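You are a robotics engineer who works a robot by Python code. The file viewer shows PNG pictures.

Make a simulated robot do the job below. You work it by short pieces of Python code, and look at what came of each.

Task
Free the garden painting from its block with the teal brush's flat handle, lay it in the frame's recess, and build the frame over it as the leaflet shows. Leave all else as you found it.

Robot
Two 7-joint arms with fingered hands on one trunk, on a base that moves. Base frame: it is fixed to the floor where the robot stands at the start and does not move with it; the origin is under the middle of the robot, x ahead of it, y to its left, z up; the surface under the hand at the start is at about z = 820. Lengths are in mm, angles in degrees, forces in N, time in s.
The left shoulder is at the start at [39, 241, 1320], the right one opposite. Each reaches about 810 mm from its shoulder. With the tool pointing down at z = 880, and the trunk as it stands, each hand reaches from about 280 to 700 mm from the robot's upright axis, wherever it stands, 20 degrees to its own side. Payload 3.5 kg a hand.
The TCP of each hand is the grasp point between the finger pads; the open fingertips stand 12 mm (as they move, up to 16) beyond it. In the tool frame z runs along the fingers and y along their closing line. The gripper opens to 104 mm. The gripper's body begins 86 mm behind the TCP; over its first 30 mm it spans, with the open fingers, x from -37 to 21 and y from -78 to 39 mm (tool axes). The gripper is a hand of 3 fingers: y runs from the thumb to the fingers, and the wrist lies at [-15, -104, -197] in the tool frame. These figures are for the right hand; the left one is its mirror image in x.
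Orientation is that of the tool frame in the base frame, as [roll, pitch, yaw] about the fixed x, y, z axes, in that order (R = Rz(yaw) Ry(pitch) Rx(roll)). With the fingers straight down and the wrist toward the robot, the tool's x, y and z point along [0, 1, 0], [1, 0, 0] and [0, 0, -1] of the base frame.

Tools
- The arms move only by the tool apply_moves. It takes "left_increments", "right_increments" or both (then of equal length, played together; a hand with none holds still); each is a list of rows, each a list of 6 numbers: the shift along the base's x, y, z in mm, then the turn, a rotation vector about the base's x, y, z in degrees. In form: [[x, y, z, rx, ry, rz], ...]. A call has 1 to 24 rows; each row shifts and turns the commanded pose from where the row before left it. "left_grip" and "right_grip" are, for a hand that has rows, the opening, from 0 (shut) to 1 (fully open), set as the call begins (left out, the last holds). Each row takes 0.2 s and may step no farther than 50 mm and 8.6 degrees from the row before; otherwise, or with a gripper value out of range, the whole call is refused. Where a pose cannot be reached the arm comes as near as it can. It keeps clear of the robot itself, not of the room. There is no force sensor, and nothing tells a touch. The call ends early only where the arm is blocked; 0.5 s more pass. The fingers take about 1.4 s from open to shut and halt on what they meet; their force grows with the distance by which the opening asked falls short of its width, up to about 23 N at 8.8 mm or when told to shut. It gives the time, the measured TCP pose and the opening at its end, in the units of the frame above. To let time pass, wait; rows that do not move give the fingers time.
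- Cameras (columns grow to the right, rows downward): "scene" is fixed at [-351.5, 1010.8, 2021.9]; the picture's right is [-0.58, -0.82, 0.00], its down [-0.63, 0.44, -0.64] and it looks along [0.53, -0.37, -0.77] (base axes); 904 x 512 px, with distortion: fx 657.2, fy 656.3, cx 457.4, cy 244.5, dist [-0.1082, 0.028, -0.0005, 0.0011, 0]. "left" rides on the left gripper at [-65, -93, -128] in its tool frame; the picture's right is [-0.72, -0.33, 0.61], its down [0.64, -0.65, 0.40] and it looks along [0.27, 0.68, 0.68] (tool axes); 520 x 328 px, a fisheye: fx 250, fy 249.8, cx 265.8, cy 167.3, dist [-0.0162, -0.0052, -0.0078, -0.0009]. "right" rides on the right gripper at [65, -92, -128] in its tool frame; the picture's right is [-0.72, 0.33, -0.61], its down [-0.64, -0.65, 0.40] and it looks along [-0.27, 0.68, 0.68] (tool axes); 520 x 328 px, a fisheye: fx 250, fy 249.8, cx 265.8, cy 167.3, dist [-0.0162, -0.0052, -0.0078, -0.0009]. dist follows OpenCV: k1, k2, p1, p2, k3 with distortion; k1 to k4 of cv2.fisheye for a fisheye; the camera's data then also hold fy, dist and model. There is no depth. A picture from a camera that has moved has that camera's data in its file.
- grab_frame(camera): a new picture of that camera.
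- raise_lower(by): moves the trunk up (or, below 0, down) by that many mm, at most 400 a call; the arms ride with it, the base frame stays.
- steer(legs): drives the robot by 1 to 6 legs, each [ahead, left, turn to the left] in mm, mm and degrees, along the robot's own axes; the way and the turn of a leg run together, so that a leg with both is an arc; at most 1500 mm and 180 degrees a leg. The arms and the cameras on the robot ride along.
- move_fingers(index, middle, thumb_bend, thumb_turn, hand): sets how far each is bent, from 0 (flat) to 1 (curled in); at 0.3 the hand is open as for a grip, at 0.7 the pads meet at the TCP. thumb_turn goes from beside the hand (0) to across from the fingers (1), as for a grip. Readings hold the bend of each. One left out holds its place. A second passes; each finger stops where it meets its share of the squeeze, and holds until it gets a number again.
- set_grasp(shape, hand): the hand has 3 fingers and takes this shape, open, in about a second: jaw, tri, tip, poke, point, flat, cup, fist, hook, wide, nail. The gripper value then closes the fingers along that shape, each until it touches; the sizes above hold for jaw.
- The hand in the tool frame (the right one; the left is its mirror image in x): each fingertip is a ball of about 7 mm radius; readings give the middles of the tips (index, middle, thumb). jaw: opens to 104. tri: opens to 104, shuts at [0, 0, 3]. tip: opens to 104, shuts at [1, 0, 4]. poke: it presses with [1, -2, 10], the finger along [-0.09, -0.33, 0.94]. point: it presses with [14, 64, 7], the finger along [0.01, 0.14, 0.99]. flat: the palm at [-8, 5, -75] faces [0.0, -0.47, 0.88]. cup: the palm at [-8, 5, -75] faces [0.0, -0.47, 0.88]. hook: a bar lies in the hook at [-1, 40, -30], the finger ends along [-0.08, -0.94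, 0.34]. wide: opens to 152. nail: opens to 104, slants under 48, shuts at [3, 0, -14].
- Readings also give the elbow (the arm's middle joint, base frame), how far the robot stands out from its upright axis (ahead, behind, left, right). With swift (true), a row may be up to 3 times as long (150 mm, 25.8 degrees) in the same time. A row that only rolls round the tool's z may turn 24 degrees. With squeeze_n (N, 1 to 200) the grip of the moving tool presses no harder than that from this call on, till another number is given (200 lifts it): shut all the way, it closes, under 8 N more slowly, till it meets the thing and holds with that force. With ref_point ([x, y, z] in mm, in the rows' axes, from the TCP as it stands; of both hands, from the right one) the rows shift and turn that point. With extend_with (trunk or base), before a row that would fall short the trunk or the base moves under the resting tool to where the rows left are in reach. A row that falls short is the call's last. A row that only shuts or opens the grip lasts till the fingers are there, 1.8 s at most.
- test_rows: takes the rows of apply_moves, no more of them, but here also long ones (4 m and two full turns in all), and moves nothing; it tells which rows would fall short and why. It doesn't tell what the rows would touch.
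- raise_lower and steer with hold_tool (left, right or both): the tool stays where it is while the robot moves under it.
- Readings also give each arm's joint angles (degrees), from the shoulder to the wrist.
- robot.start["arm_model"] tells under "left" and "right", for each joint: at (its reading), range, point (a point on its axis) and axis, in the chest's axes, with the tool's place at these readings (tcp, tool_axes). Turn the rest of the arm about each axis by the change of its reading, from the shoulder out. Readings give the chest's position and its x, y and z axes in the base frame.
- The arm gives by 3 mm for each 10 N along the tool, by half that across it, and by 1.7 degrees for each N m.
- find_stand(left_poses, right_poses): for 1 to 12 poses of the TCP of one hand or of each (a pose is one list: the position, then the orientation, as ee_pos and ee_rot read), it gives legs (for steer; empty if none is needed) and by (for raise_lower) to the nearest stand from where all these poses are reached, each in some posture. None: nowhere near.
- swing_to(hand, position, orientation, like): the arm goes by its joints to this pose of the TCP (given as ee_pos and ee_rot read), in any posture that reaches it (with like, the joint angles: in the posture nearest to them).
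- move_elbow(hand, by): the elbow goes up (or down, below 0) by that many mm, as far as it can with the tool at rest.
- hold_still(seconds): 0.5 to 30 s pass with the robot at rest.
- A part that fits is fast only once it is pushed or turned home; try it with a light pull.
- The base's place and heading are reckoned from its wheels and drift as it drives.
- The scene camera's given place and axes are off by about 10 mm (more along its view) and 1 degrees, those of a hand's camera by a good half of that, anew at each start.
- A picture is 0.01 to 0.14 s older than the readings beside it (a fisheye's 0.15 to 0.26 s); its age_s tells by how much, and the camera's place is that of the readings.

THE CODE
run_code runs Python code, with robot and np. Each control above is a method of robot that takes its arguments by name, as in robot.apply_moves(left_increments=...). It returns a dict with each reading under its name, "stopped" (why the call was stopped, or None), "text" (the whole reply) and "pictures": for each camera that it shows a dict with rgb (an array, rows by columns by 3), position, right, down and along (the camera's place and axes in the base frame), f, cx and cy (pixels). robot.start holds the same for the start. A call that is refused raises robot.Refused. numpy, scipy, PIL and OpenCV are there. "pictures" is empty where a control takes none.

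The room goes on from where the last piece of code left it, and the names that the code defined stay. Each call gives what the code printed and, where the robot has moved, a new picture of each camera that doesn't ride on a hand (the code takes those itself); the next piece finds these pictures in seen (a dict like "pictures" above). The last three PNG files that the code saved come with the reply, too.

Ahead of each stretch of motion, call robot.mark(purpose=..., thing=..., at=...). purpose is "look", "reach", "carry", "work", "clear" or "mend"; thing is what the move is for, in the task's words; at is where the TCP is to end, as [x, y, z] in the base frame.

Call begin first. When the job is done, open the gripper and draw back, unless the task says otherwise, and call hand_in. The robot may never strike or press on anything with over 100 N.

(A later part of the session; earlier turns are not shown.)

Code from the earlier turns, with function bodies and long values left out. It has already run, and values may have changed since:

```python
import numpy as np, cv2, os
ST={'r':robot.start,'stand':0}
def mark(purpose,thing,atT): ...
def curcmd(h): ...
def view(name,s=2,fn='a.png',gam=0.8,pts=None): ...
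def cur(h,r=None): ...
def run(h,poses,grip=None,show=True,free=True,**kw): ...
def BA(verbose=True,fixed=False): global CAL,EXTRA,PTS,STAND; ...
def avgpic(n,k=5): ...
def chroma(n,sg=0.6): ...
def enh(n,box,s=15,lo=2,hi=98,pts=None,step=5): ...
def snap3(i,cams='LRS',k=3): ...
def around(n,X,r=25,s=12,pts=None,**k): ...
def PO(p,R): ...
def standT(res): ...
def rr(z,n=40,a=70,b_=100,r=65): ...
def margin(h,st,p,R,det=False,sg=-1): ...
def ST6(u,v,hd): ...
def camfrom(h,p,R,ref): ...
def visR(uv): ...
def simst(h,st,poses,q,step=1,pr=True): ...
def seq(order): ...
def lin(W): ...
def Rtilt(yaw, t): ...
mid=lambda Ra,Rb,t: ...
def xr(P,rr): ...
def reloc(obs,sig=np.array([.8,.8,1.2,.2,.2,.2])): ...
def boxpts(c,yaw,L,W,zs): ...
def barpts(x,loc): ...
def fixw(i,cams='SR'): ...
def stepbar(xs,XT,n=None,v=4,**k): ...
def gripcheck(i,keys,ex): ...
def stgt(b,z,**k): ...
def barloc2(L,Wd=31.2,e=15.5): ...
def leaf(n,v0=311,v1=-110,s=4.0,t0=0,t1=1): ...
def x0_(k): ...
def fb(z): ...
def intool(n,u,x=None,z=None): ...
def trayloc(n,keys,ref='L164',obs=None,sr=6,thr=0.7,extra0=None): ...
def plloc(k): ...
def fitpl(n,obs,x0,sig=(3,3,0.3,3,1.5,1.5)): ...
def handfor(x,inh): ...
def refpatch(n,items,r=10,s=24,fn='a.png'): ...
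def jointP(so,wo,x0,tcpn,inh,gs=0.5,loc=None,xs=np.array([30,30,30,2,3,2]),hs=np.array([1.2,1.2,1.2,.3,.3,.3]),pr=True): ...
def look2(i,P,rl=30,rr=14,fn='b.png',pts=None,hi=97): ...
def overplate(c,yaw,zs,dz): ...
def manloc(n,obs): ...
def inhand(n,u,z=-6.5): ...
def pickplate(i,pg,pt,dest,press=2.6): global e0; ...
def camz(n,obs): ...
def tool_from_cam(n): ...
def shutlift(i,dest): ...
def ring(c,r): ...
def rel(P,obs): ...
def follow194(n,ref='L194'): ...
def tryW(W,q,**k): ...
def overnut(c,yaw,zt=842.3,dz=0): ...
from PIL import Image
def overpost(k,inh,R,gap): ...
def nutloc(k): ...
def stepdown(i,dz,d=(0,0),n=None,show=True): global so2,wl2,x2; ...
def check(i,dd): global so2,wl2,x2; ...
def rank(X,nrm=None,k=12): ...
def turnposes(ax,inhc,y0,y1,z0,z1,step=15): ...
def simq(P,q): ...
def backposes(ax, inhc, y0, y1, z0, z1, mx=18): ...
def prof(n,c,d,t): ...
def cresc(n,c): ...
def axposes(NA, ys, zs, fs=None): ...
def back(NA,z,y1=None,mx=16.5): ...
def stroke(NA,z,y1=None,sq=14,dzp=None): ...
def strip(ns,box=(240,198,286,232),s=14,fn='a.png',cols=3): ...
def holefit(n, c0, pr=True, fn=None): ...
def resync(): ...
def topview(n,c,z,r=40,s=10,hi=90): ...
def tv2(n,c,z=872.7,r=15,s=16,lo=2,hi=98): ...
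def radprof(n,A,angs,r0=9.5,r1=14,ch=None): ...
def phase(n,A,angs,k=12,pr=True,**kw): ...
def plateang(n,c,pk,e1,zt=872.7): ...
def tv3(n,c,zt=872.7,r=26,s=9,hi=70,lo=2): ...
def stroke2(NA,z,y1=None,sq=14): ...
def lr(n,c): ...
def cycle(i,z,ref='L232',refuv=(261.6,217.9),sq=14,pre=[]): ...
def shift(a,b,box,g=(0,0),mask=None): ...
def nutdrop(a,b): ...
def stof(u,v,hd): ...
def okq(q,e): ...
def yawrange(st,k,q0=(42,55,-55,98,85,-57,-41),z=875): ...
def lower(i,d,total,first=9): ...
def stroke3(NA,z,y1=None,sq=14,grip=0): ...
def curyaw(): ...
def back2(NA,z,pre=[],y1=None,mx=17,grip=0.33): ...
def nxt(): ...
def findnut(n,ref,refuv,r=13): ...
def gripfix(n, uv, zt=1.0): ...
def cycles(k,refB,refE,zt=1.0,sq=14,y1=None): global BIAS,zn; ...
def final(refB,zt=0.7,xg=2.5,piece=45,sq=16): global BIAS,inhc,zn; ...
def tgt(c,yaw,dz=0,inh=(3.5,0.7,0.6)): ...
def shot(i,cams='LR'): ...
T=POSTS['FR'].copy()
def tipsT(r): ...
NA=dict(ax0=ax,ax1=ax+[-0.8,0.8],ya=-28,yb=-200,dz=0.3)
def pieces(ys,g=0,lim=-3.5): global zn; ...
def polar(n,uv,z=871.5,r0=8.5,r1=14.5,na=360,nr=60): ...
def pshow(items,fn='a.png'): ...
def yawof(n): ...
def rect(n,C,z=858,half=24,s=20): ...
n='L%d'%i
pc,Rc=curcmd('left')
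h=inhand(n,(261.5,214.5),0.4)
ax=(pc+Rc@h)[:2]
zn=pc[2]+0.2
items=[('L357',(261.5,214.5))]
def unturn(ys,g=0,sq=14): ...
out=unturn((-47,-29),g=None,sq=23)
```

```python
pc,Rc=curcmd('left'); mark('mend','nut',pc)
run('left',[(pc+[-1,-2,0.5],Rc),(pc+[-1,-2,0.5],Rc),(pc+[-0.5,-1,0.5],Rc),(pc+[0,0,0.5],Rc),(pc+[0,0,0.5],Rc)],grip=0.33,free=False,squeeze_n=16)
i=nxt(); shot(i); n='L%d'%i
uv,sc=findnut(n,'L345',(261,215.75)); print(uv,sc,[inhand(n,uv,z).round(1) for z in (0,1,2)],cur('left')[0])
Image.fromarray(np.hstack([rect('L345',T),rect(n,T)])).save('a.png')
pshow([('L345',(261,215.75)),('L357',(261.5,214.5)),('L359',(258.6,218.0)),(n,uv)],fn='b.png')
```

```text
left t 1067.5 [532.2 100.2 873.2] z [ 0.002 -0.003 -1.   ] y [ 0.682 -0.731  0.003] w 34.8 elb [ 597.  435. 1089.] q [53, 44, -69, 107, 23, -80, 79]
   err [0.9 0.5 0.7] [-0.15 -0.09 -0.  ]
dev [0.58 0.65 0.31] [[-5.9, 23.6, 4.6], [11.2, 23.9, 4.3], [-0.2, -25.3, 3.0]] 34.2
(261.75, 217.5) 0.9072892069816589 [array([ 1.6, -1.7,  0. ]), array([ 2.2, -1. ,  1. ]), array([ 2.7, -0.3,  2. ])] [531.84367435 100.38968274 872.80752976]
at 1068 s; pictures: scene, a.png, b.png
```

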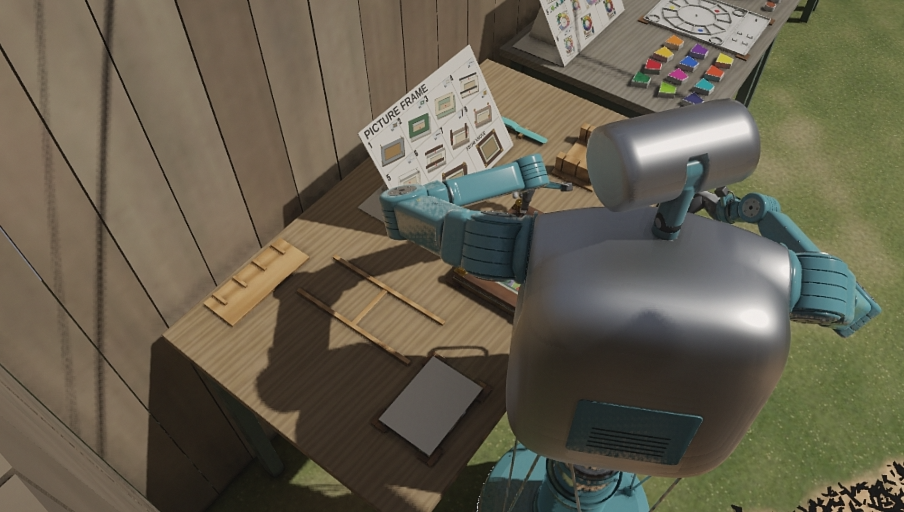

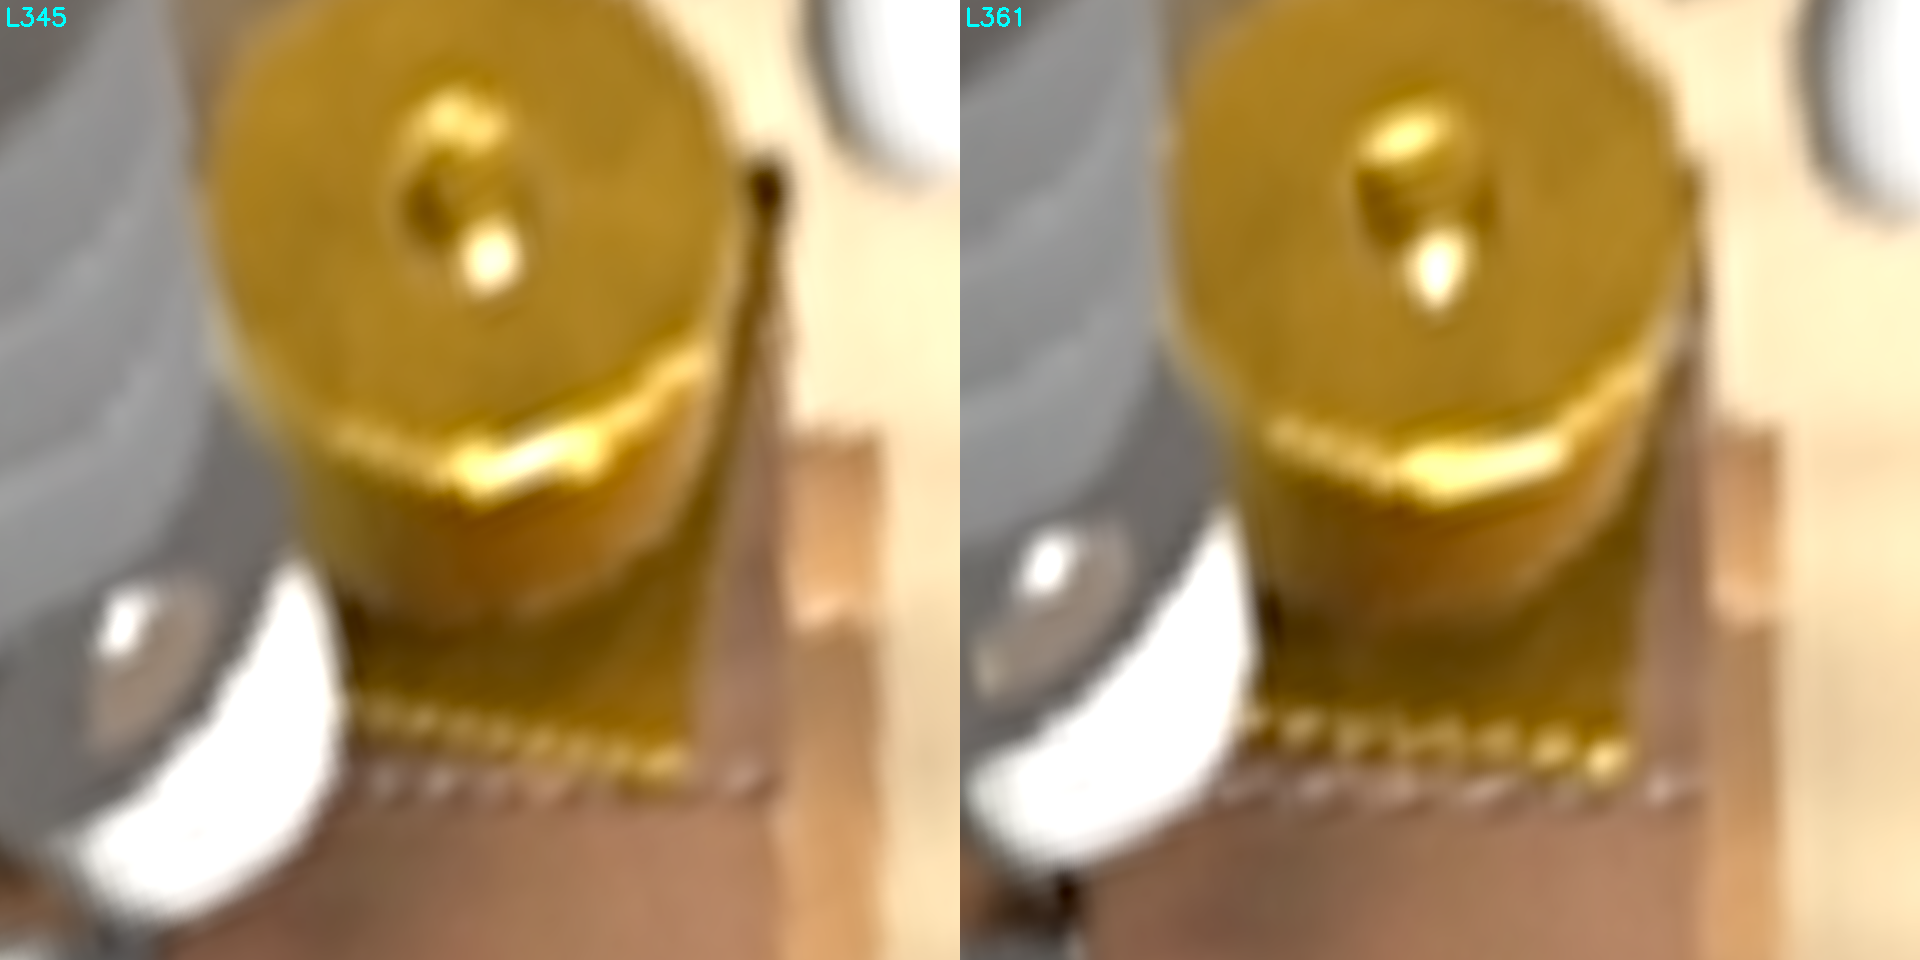

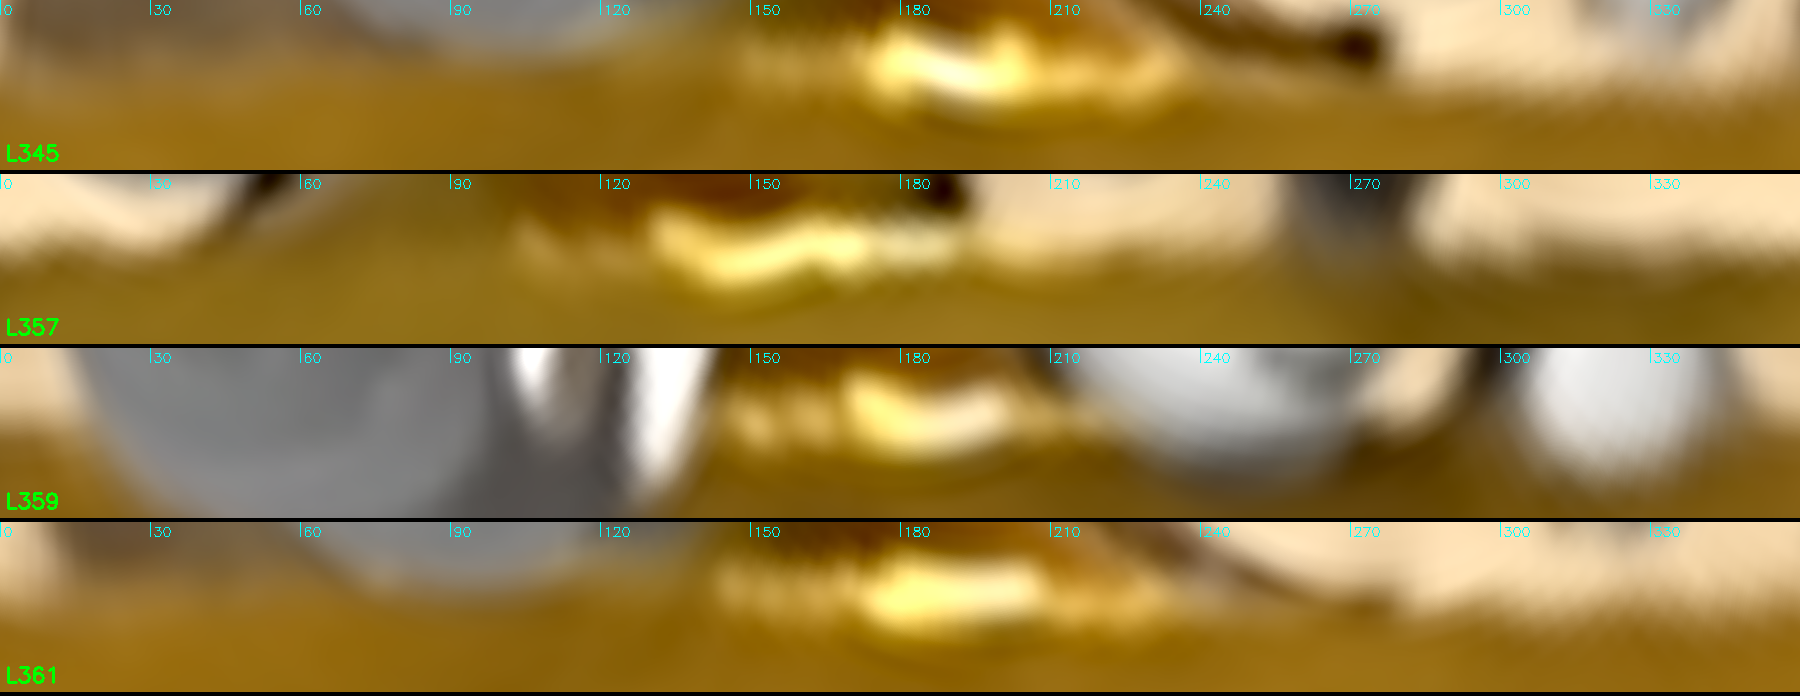

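```python
resync(); pc,Rc=curcmd('left'); h=inhand(n,uv,1.4); ax=(pc+Rc@h)[:2]; print(pc,h,ax)
inhc=np.array([1.0,0.2,0]); NA['ax0']=np.array([532.9,101.6]); NA['ax1']=np.array([531.3,101.3]); NA['dz']=0; zn=872.4; BIAS=np.zeros(3)
ys=[-52,-62,-78,-95,-112,-125,-132]; P=axposes(NA,ys,[zn+0.5]*6+[zn])
mark('mend','nut',P[-1][0]); run('left',P,free=False)
i=nxt(); shot(i); n='L%d'%i
strip([n],box=(236,196,296,240),s=14,fn='b.png',cols=1)
```

```text
[531.84367435 100.38968274 872.80752976] [ 2.37741183 -0.69527521  1.4       ] [533.11170601 102.51789642]
left t 1069.8 [530.6 102.2 873.1] z [ 0.001  0.004 -1.   ] y [-0.672 -0.741 -0.004] w 34.6 elb [ 623.  439. 1141.] q [66, 50, -79, 84, 99, -48, -47]
   err [-0.7  0.   0.7] [ 0.25 -0.08 -0.19]
dev [-0.83 -0.5   1.23] [[-5.9, 23.6, 4.6], [11.2, 23.9, 4.3], [-0.2, -25.3, 3.0]] 34.6
at 1070 s; pictures: scene, b.png
```

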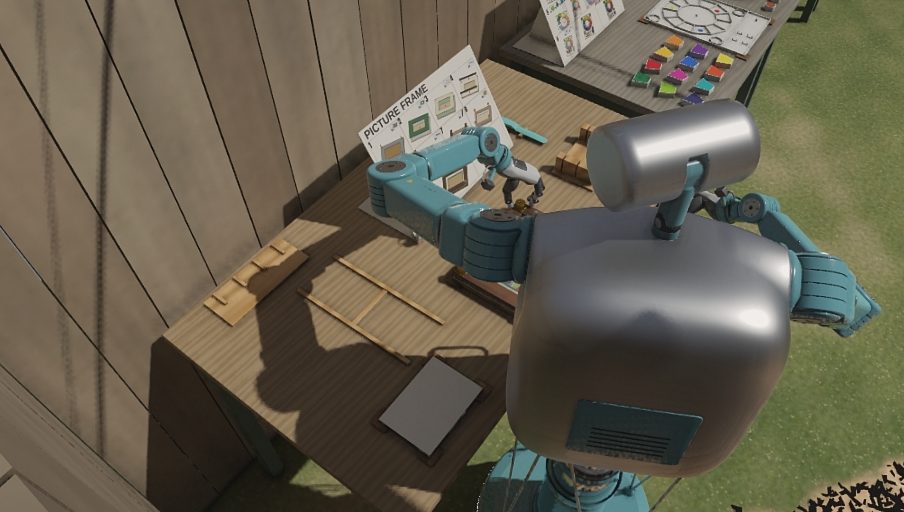

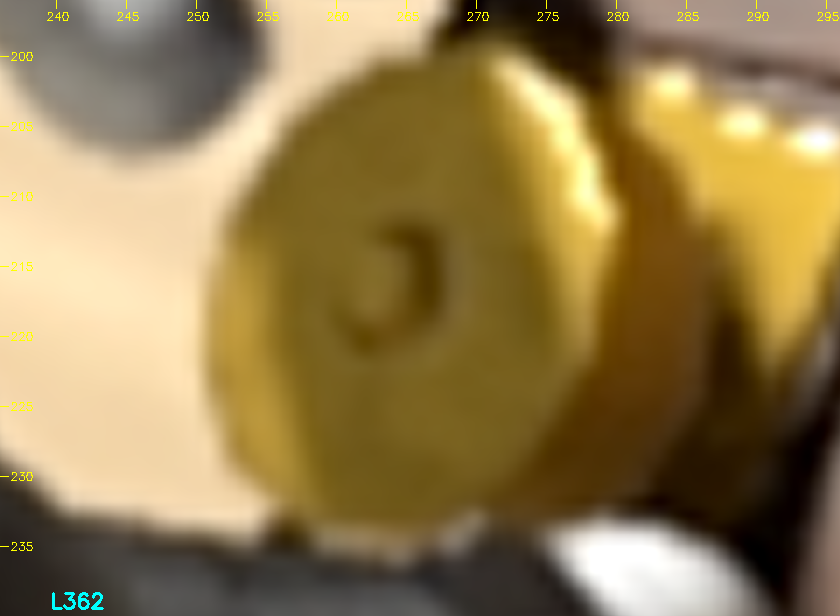

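```python
zn=871.9; E0=np.array([-0.75,-0.25,0])
def unturn2(ys,off,g=0,sq=20):
    out=[]; o0=0 if g is not None else off
    for y in ys:
        y0=curyaw(); k=int(np.ceil(abs(y-y0)/7)); yy=np.linspace(y0,y,k+1); P=axposes(NA,yy,[zn]*len(yy))
        P=[(p+R[:,0]*(o0+(off-o0)*j/k),R) for j,(p,R) in enumerate(P)]; nom=axposes(NA,[y],[zn])[0]
        P=P[1:] if g is None else P[:1]+P
        mark('mend','nut',P[-1][0]); run('left',P,grip=g,free=False,squeeze_n=sq,show=False); g=None
        r=ST['r']; i=nxt(); snap3(i,'LR',k=4); EXTRA['L%d'%i]=EXTRA['L284']; EXTRA['R%d'%i]=EXTRA['R284']; out.append(i)
        e=nom[1].T@(cur('left')[0]-nom[0]-E0); t=r['left_fingertips']
        print('   ',y,'off',round(off,1),'hand vs nominal',e.round(1),t,r['left_grip_width'])
        if r['left_grip_width']<10.5 or t[2][1]>-13 or abs(t[2][0])>8 or np.abs(e).max()>4: print('GIVES'); break
        o0=off; off=float(np.clip(off-0.8*e[0],0,5))
    return out,off
out,off=unturn2((-112,-92,-72),1.5)
items=[('L362',(264,216.7))]
for k in out:
    uv,sc=findnut('L%d'%k,'L357',(261.5,214.5),r=10); print(k,uv,sc); items.append(('L%d'%k,uv))
pshow(items,fn='c.png')
strip(['L%d'%k for k in out],box=(236,196,296,240),s=11,fn='b.png',cols=3)
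Image.fromarray(np.hstack([rect('L%d'%k,T,s=13) for k in out])).save('a.png')
```

```text
-112 off 1.5 hand vs nominal [-0.2 -0.4  0.1] [[-7.3, 10.6, 4.1], [12.1, 12.3, 3.1], [3.0, -18.2, 1.9]] 13.0
    -92 off 1.6 hand vs nominal [-1.3  0.2 -0.2] [[-7.1, 9.9, 4.3], [11.0, 12.9, 4.0], [5.2, -18.2, 2.1]] 12.7
left t 1074.9 [527.3  95.6 873.6] z [-0.006 -0.009 -1.   ] y [ 0.304 -0.953  0.007] w 6.4 elb [ 620.  458. 1123.] q [59, 51, -76, 107, 33, -58, 57]
!! err [-4.4 -8.4  1.7] [-0.6  0.2 -0.3] time: 1074.9
left_ee_pos: [436.9, 241.9, 872.9]
left_ee_rot: [179.6, 0.5, 35.8]
left_grip_width: 6.4
left_shape: jaw
left_bend: [0.71, 0.67, 0.68, 0.97]
left_fingertips: [[-7.0, 4.9, 3.0], [11.0, 9.4, 3.9], [-10.3, 0.7, -3.3]]
left_joint angles: [58.9, 51.4, -75.9, 106.6, 33.3, -57.6, 57.4]
left_elbow: [410.9, 614.2, 1122.7]
right_ee_pos: [198.0, 9.6, 887.0]
right_ee_rot: [-160.1, -52.1, 31.8]
rig
    -72 off 2.7 hand vs nominal [-5.   4.2 -1.7] [[-7.0, 4.9, 3.0], [11.0, 9.4, 3.9], [-10.3, 0.7, -3.3]] 6.4
GIVES
363 (263.0, 215.75) 0.2572997808456421
364 (259.0, 218.5) 0.7094748616218567
365 (254.75, 222.75) 0.08227600902318954
at 1075 s; pictures: scene, c.png, b.png, a.png
```

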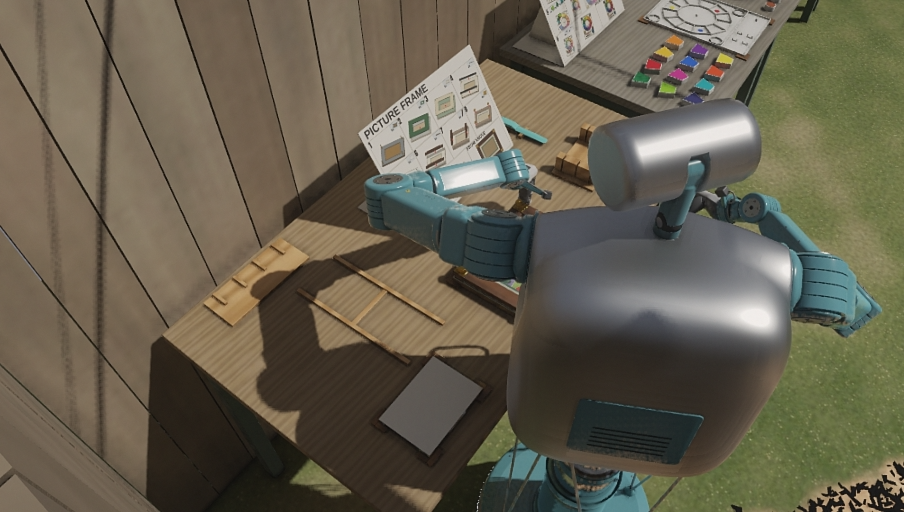

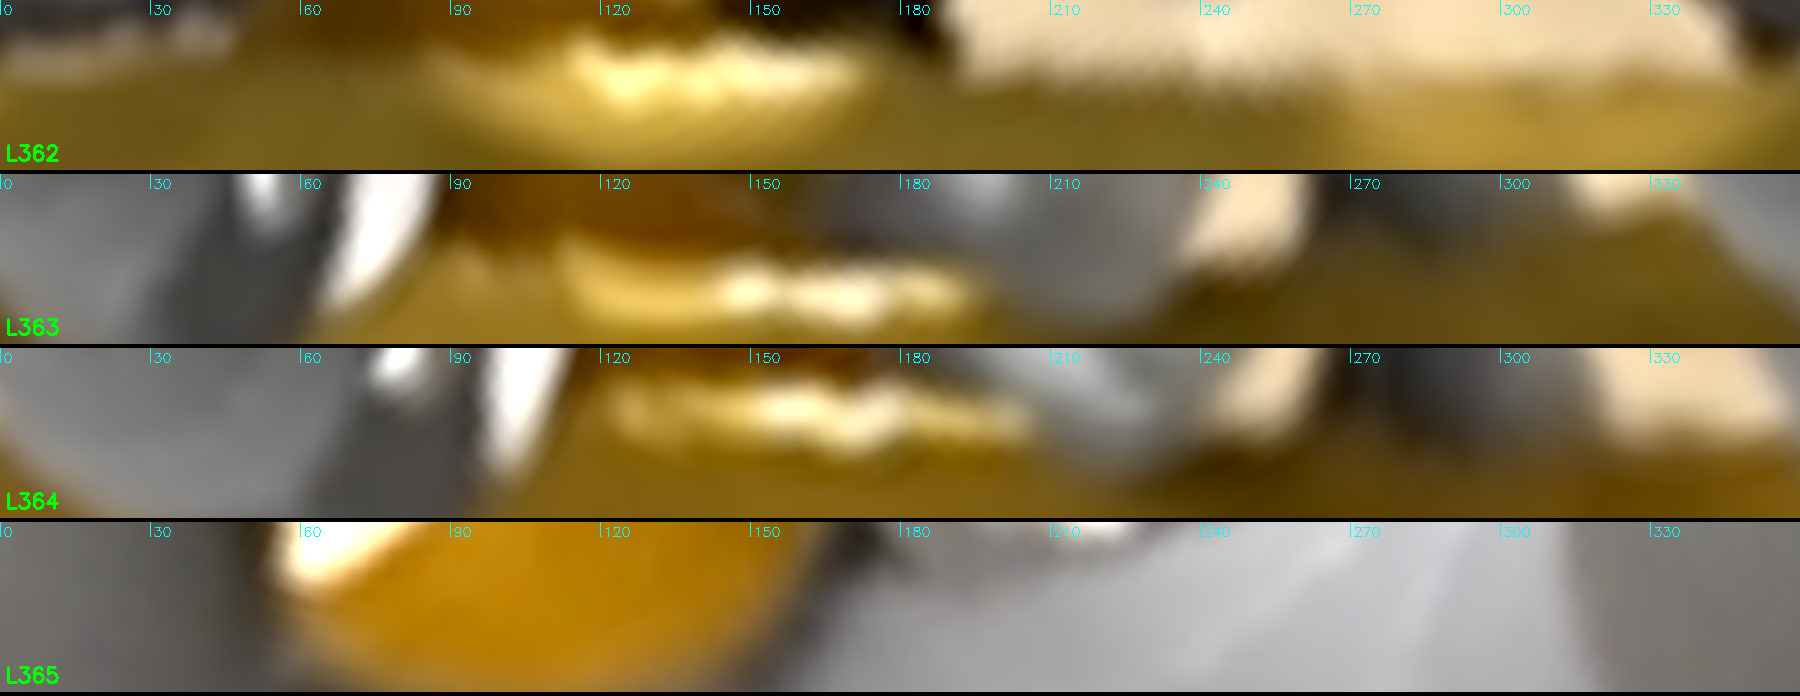

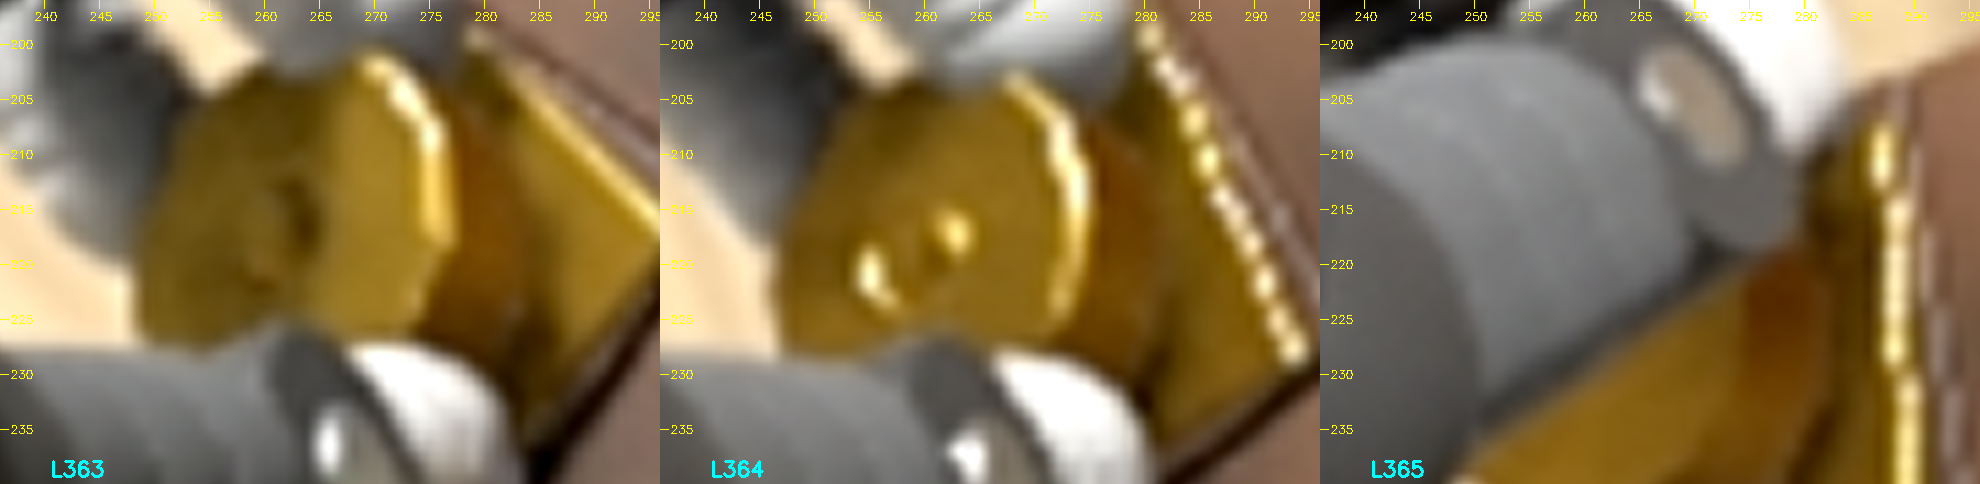

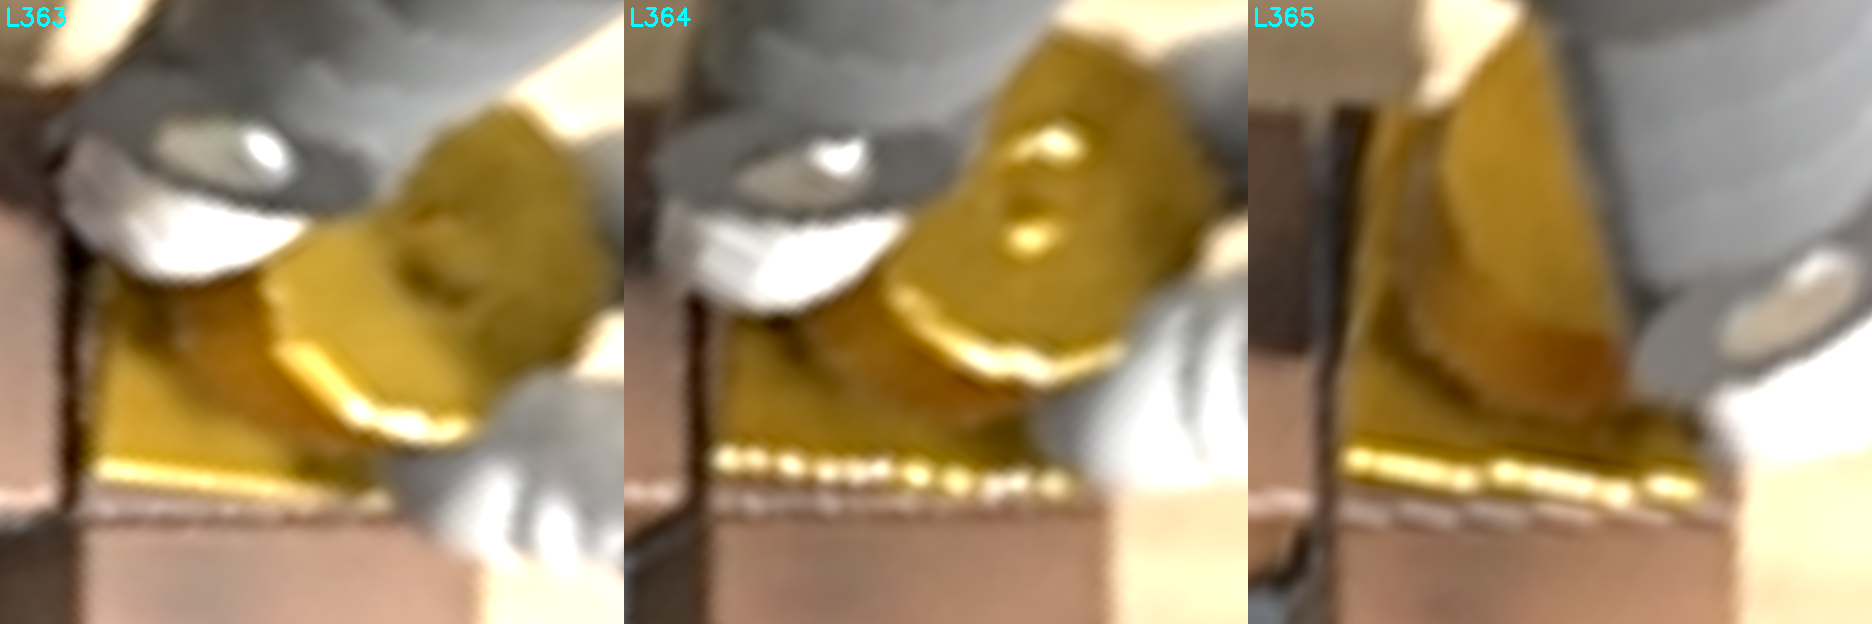

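```python
pe,Re=axposes(NA,[-72],[zn+0.6])[0]; mark('mend','nut',pe)
run('left',[(pe+[-2,-2,0.3],Re),(pe+[-2,-2,0.3],Re),(pe+[-1,-1,0.3],Re),(pe,Re),(pe,Re)],grip=0.33,free=False,squeeze_n=16)
i=nxt(); shot(i); n='L%d'%i
uv,sc=findnut(n,'L361',(261.75,217.5)); print(uv,sc,[inhand(n,uv,z).round(1) for z in (0,1,2)],cur('left')[0])
Image.fromarray(np.hstack([rect('L361',T),rect(n,T)])).save('a.png')
pshow([('L345',(261,215.75)),('L361',(261.75,217.5)),(n,uv)],fn='b.png')
C={'L305':(260,215.8),'L310':(259.6,217),'L314':(261.6,214.2),'L269':(259.5,217.5),'L329':(261.3,218.8),'L331':(259.8,217.6),'L335':(261.6,217.8),'L346':(257.8,215),'L351':(257.9,217),'L354':(264.7,217),'L235':(258.5,219.5),'L237':(256.8,220)}
ims=[]
for k,(x,y) in C.items():
    im=enh(k,(int(x)-9,int(y)-9,int(x)+10,int(y)+10),s=24); cv2.putText(im,k,(50,im.shape[0]-8),0,0.7,(255,0,0),2); ims.append(im)
Image.fromarray(np.vstack([np.hstack(ims[j:j+4]) for j in range(0,12,4)])).save('c.png')
```

```text
left t 1076.1 [532.  102.3 872.3] z [-0.003  0.003 -1.   ] y [ 0.313 -0.95  -0.004] w 34.5 elb [ 621.  459. 1123.] q [59, 52, -76, 107, 34, -58, 57]
   err [ 0.5  0.9 -0.2] [0.17 0.17 0.22]
dev [ 0.1   0.5  -0.34] [[-6.0, 24.4, 5.0], [10.8, 24.3, 3.5], [0.1, -24.7, 3.1]] 33.5
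(262.75, 215.75) 0.7974357604980469 [array([ 0.7, -0.8, -0. ]), array([ 1.3, -0. ,  1. ]), array([1.8, 0.7, 2. ])] [531.58007229 101.90218151 872.15613769]
at 1077 s; pictures: scene, a.png, b.png, c.png
```

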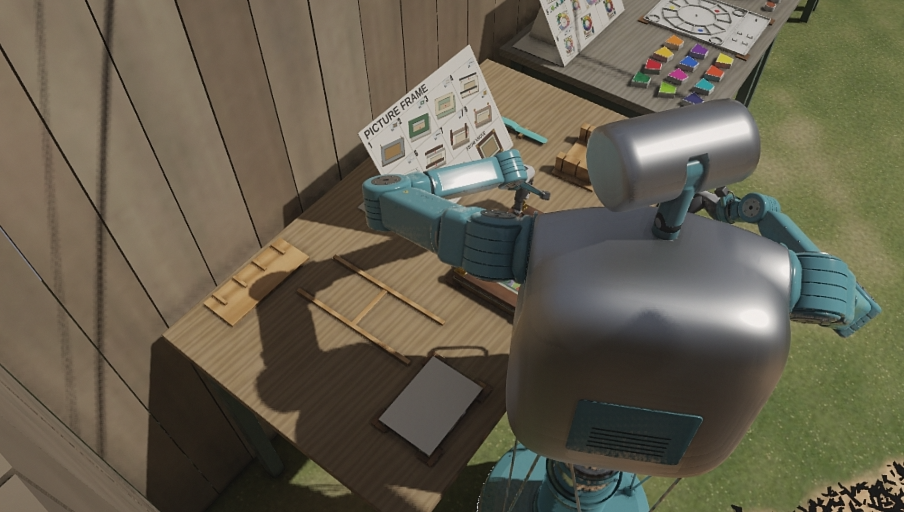

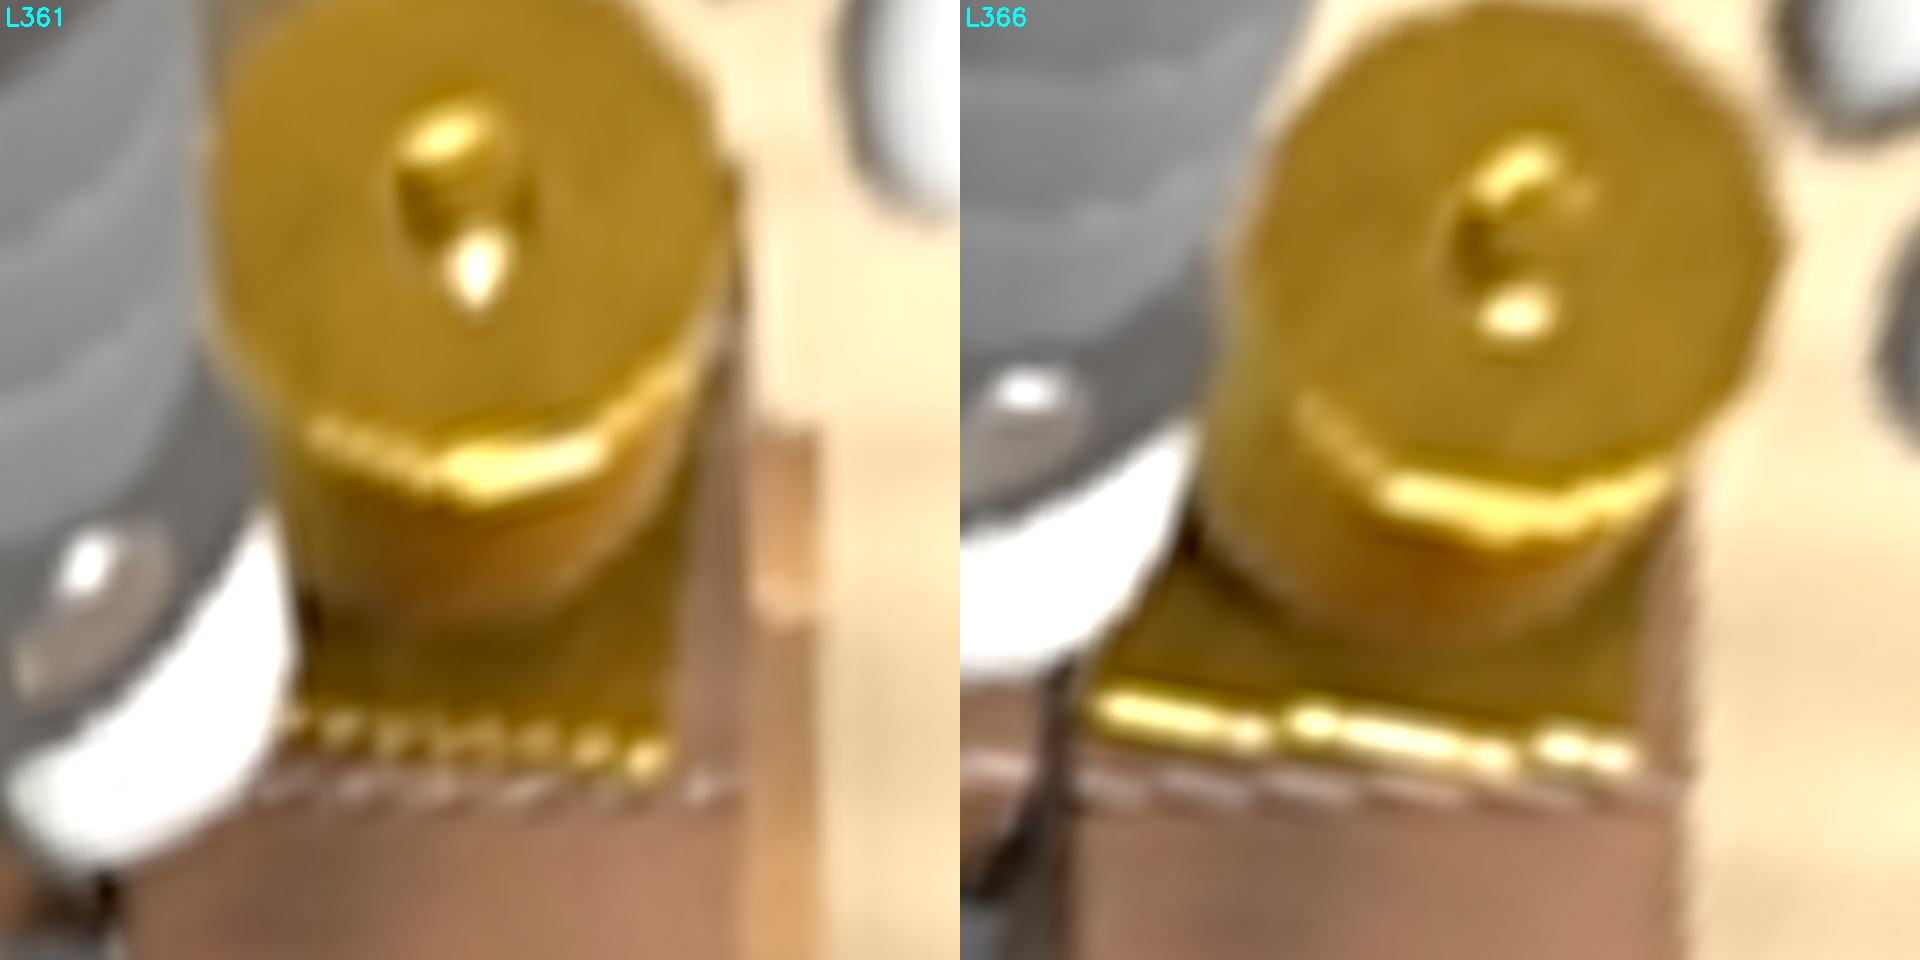

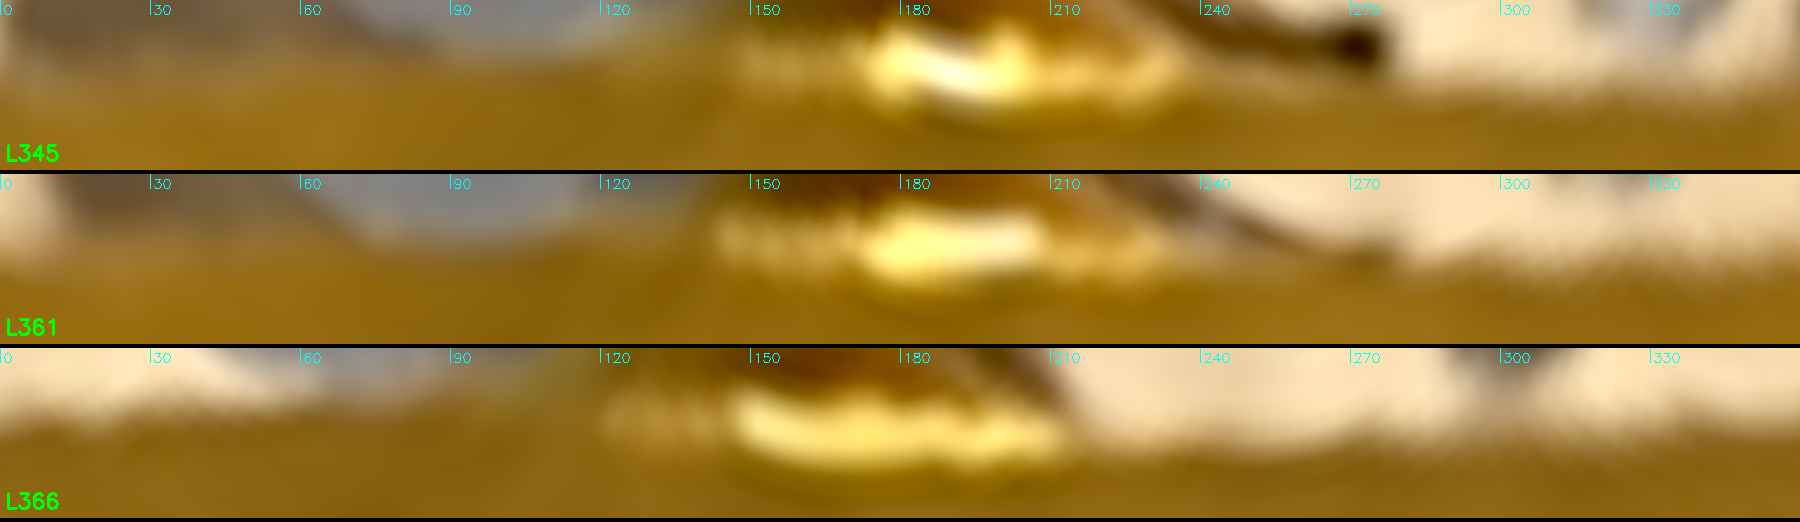

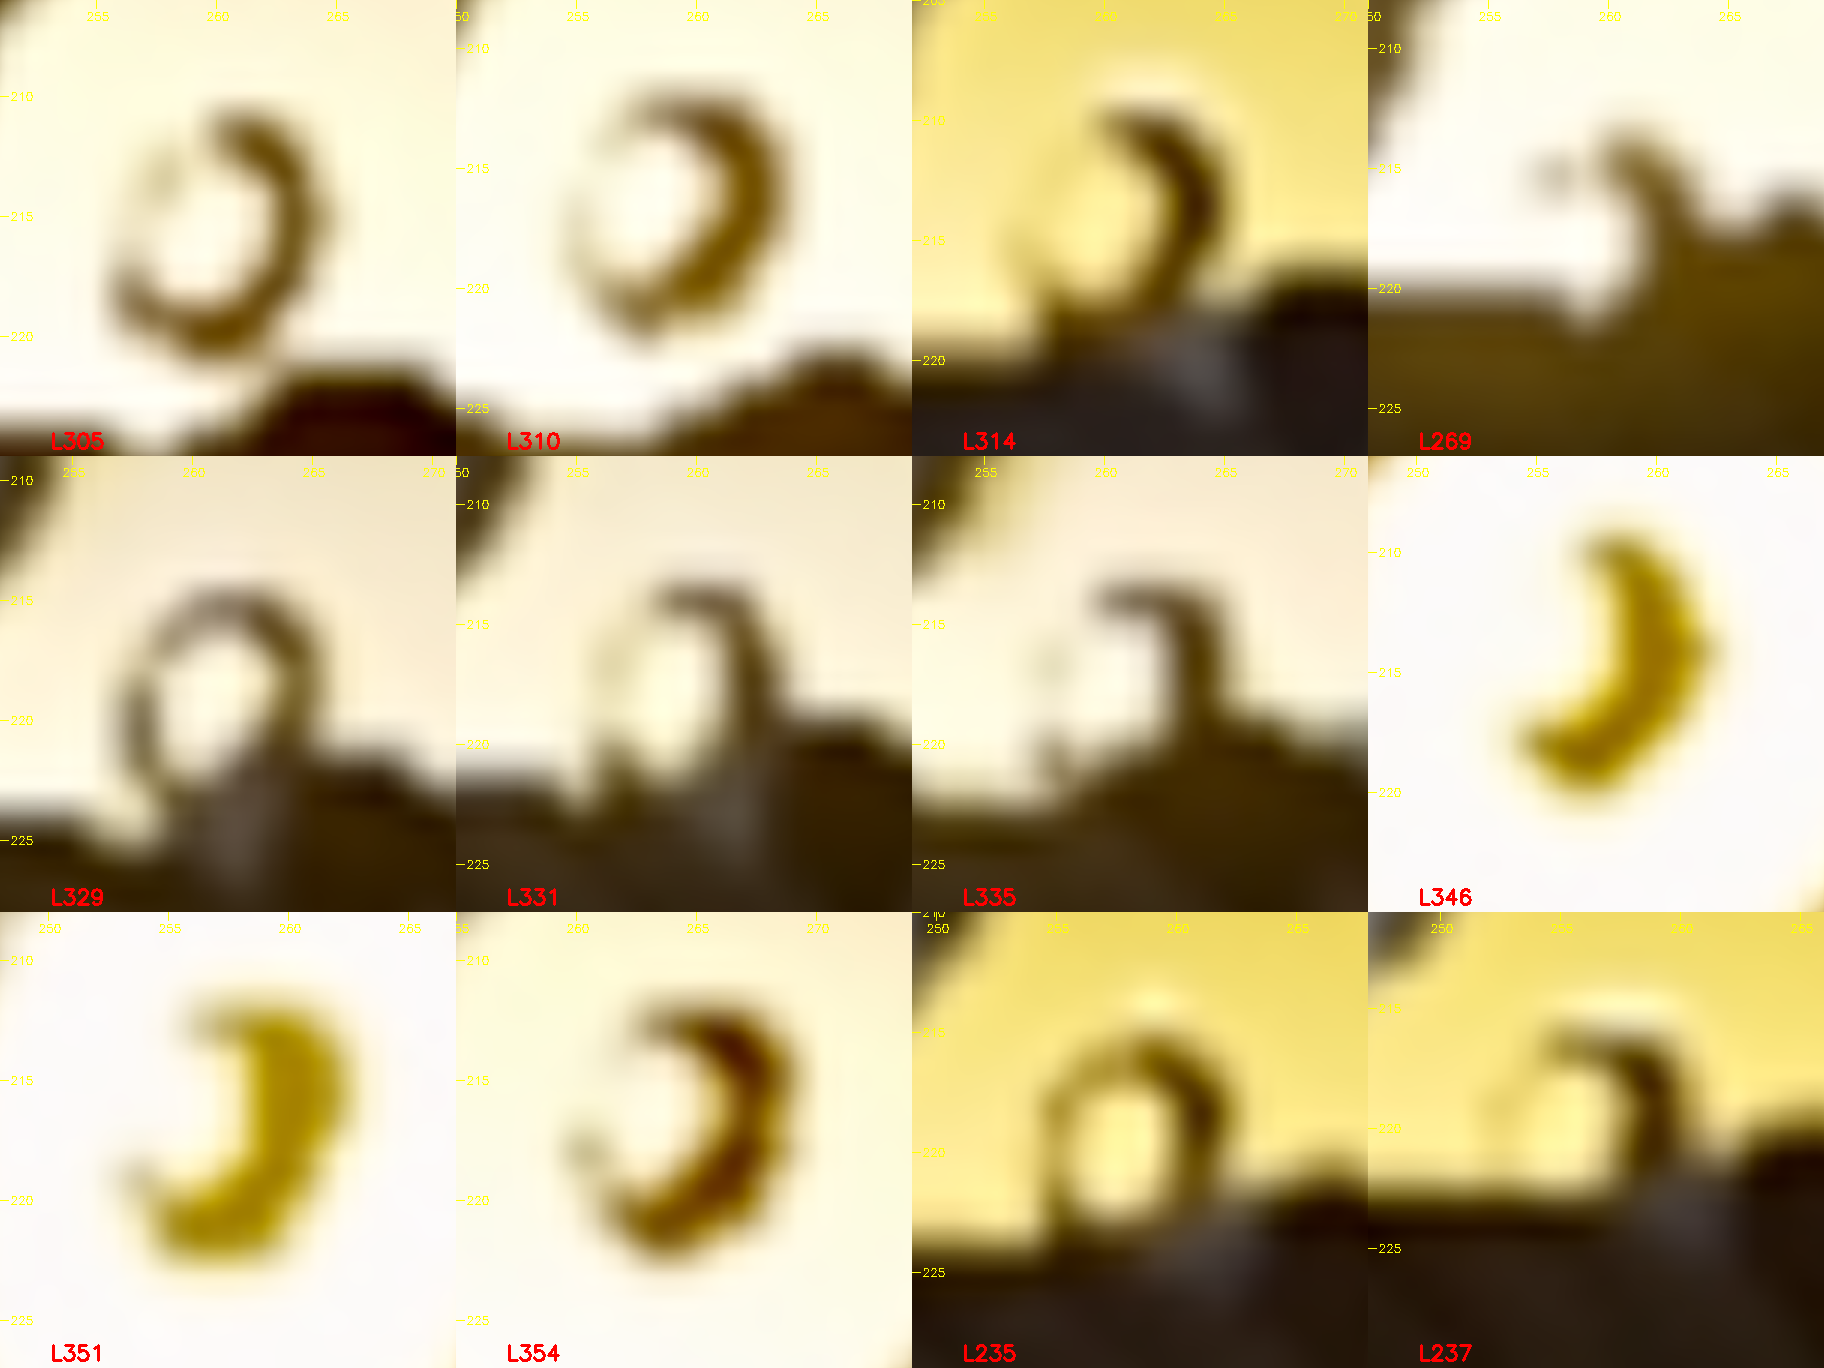

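```python
print(cur('left'))
```

```text
(array([531.58007229, 101.90218151, 872.15613769]), array([[ 0.94983917,  0.31272372, -0.00307047],
       [ 0.31273275, -0.94983607,  0.00310926],
       [-0.0019441 , -0.00391354, -0.99999045]]))
at 1077 s; pictures: none, as the robot has not moved
```

```python
i=nxt(); shot(i,'LRS'); print(i)
view('L%d'%i,3,'a.png'); view('R%d'%i,3,'b.png'); view('S%d'%i,2,'c.png')
```

```text
dev [ 0.05  0.46 -0.28] [[-6.0, 24.4, 5.0], [10.8, 24.3, 3.5], [0.1, -24.7, 3.1]] 33.5
367
at 1077 s; pictures: scene, a.png, b.png, c.png
```

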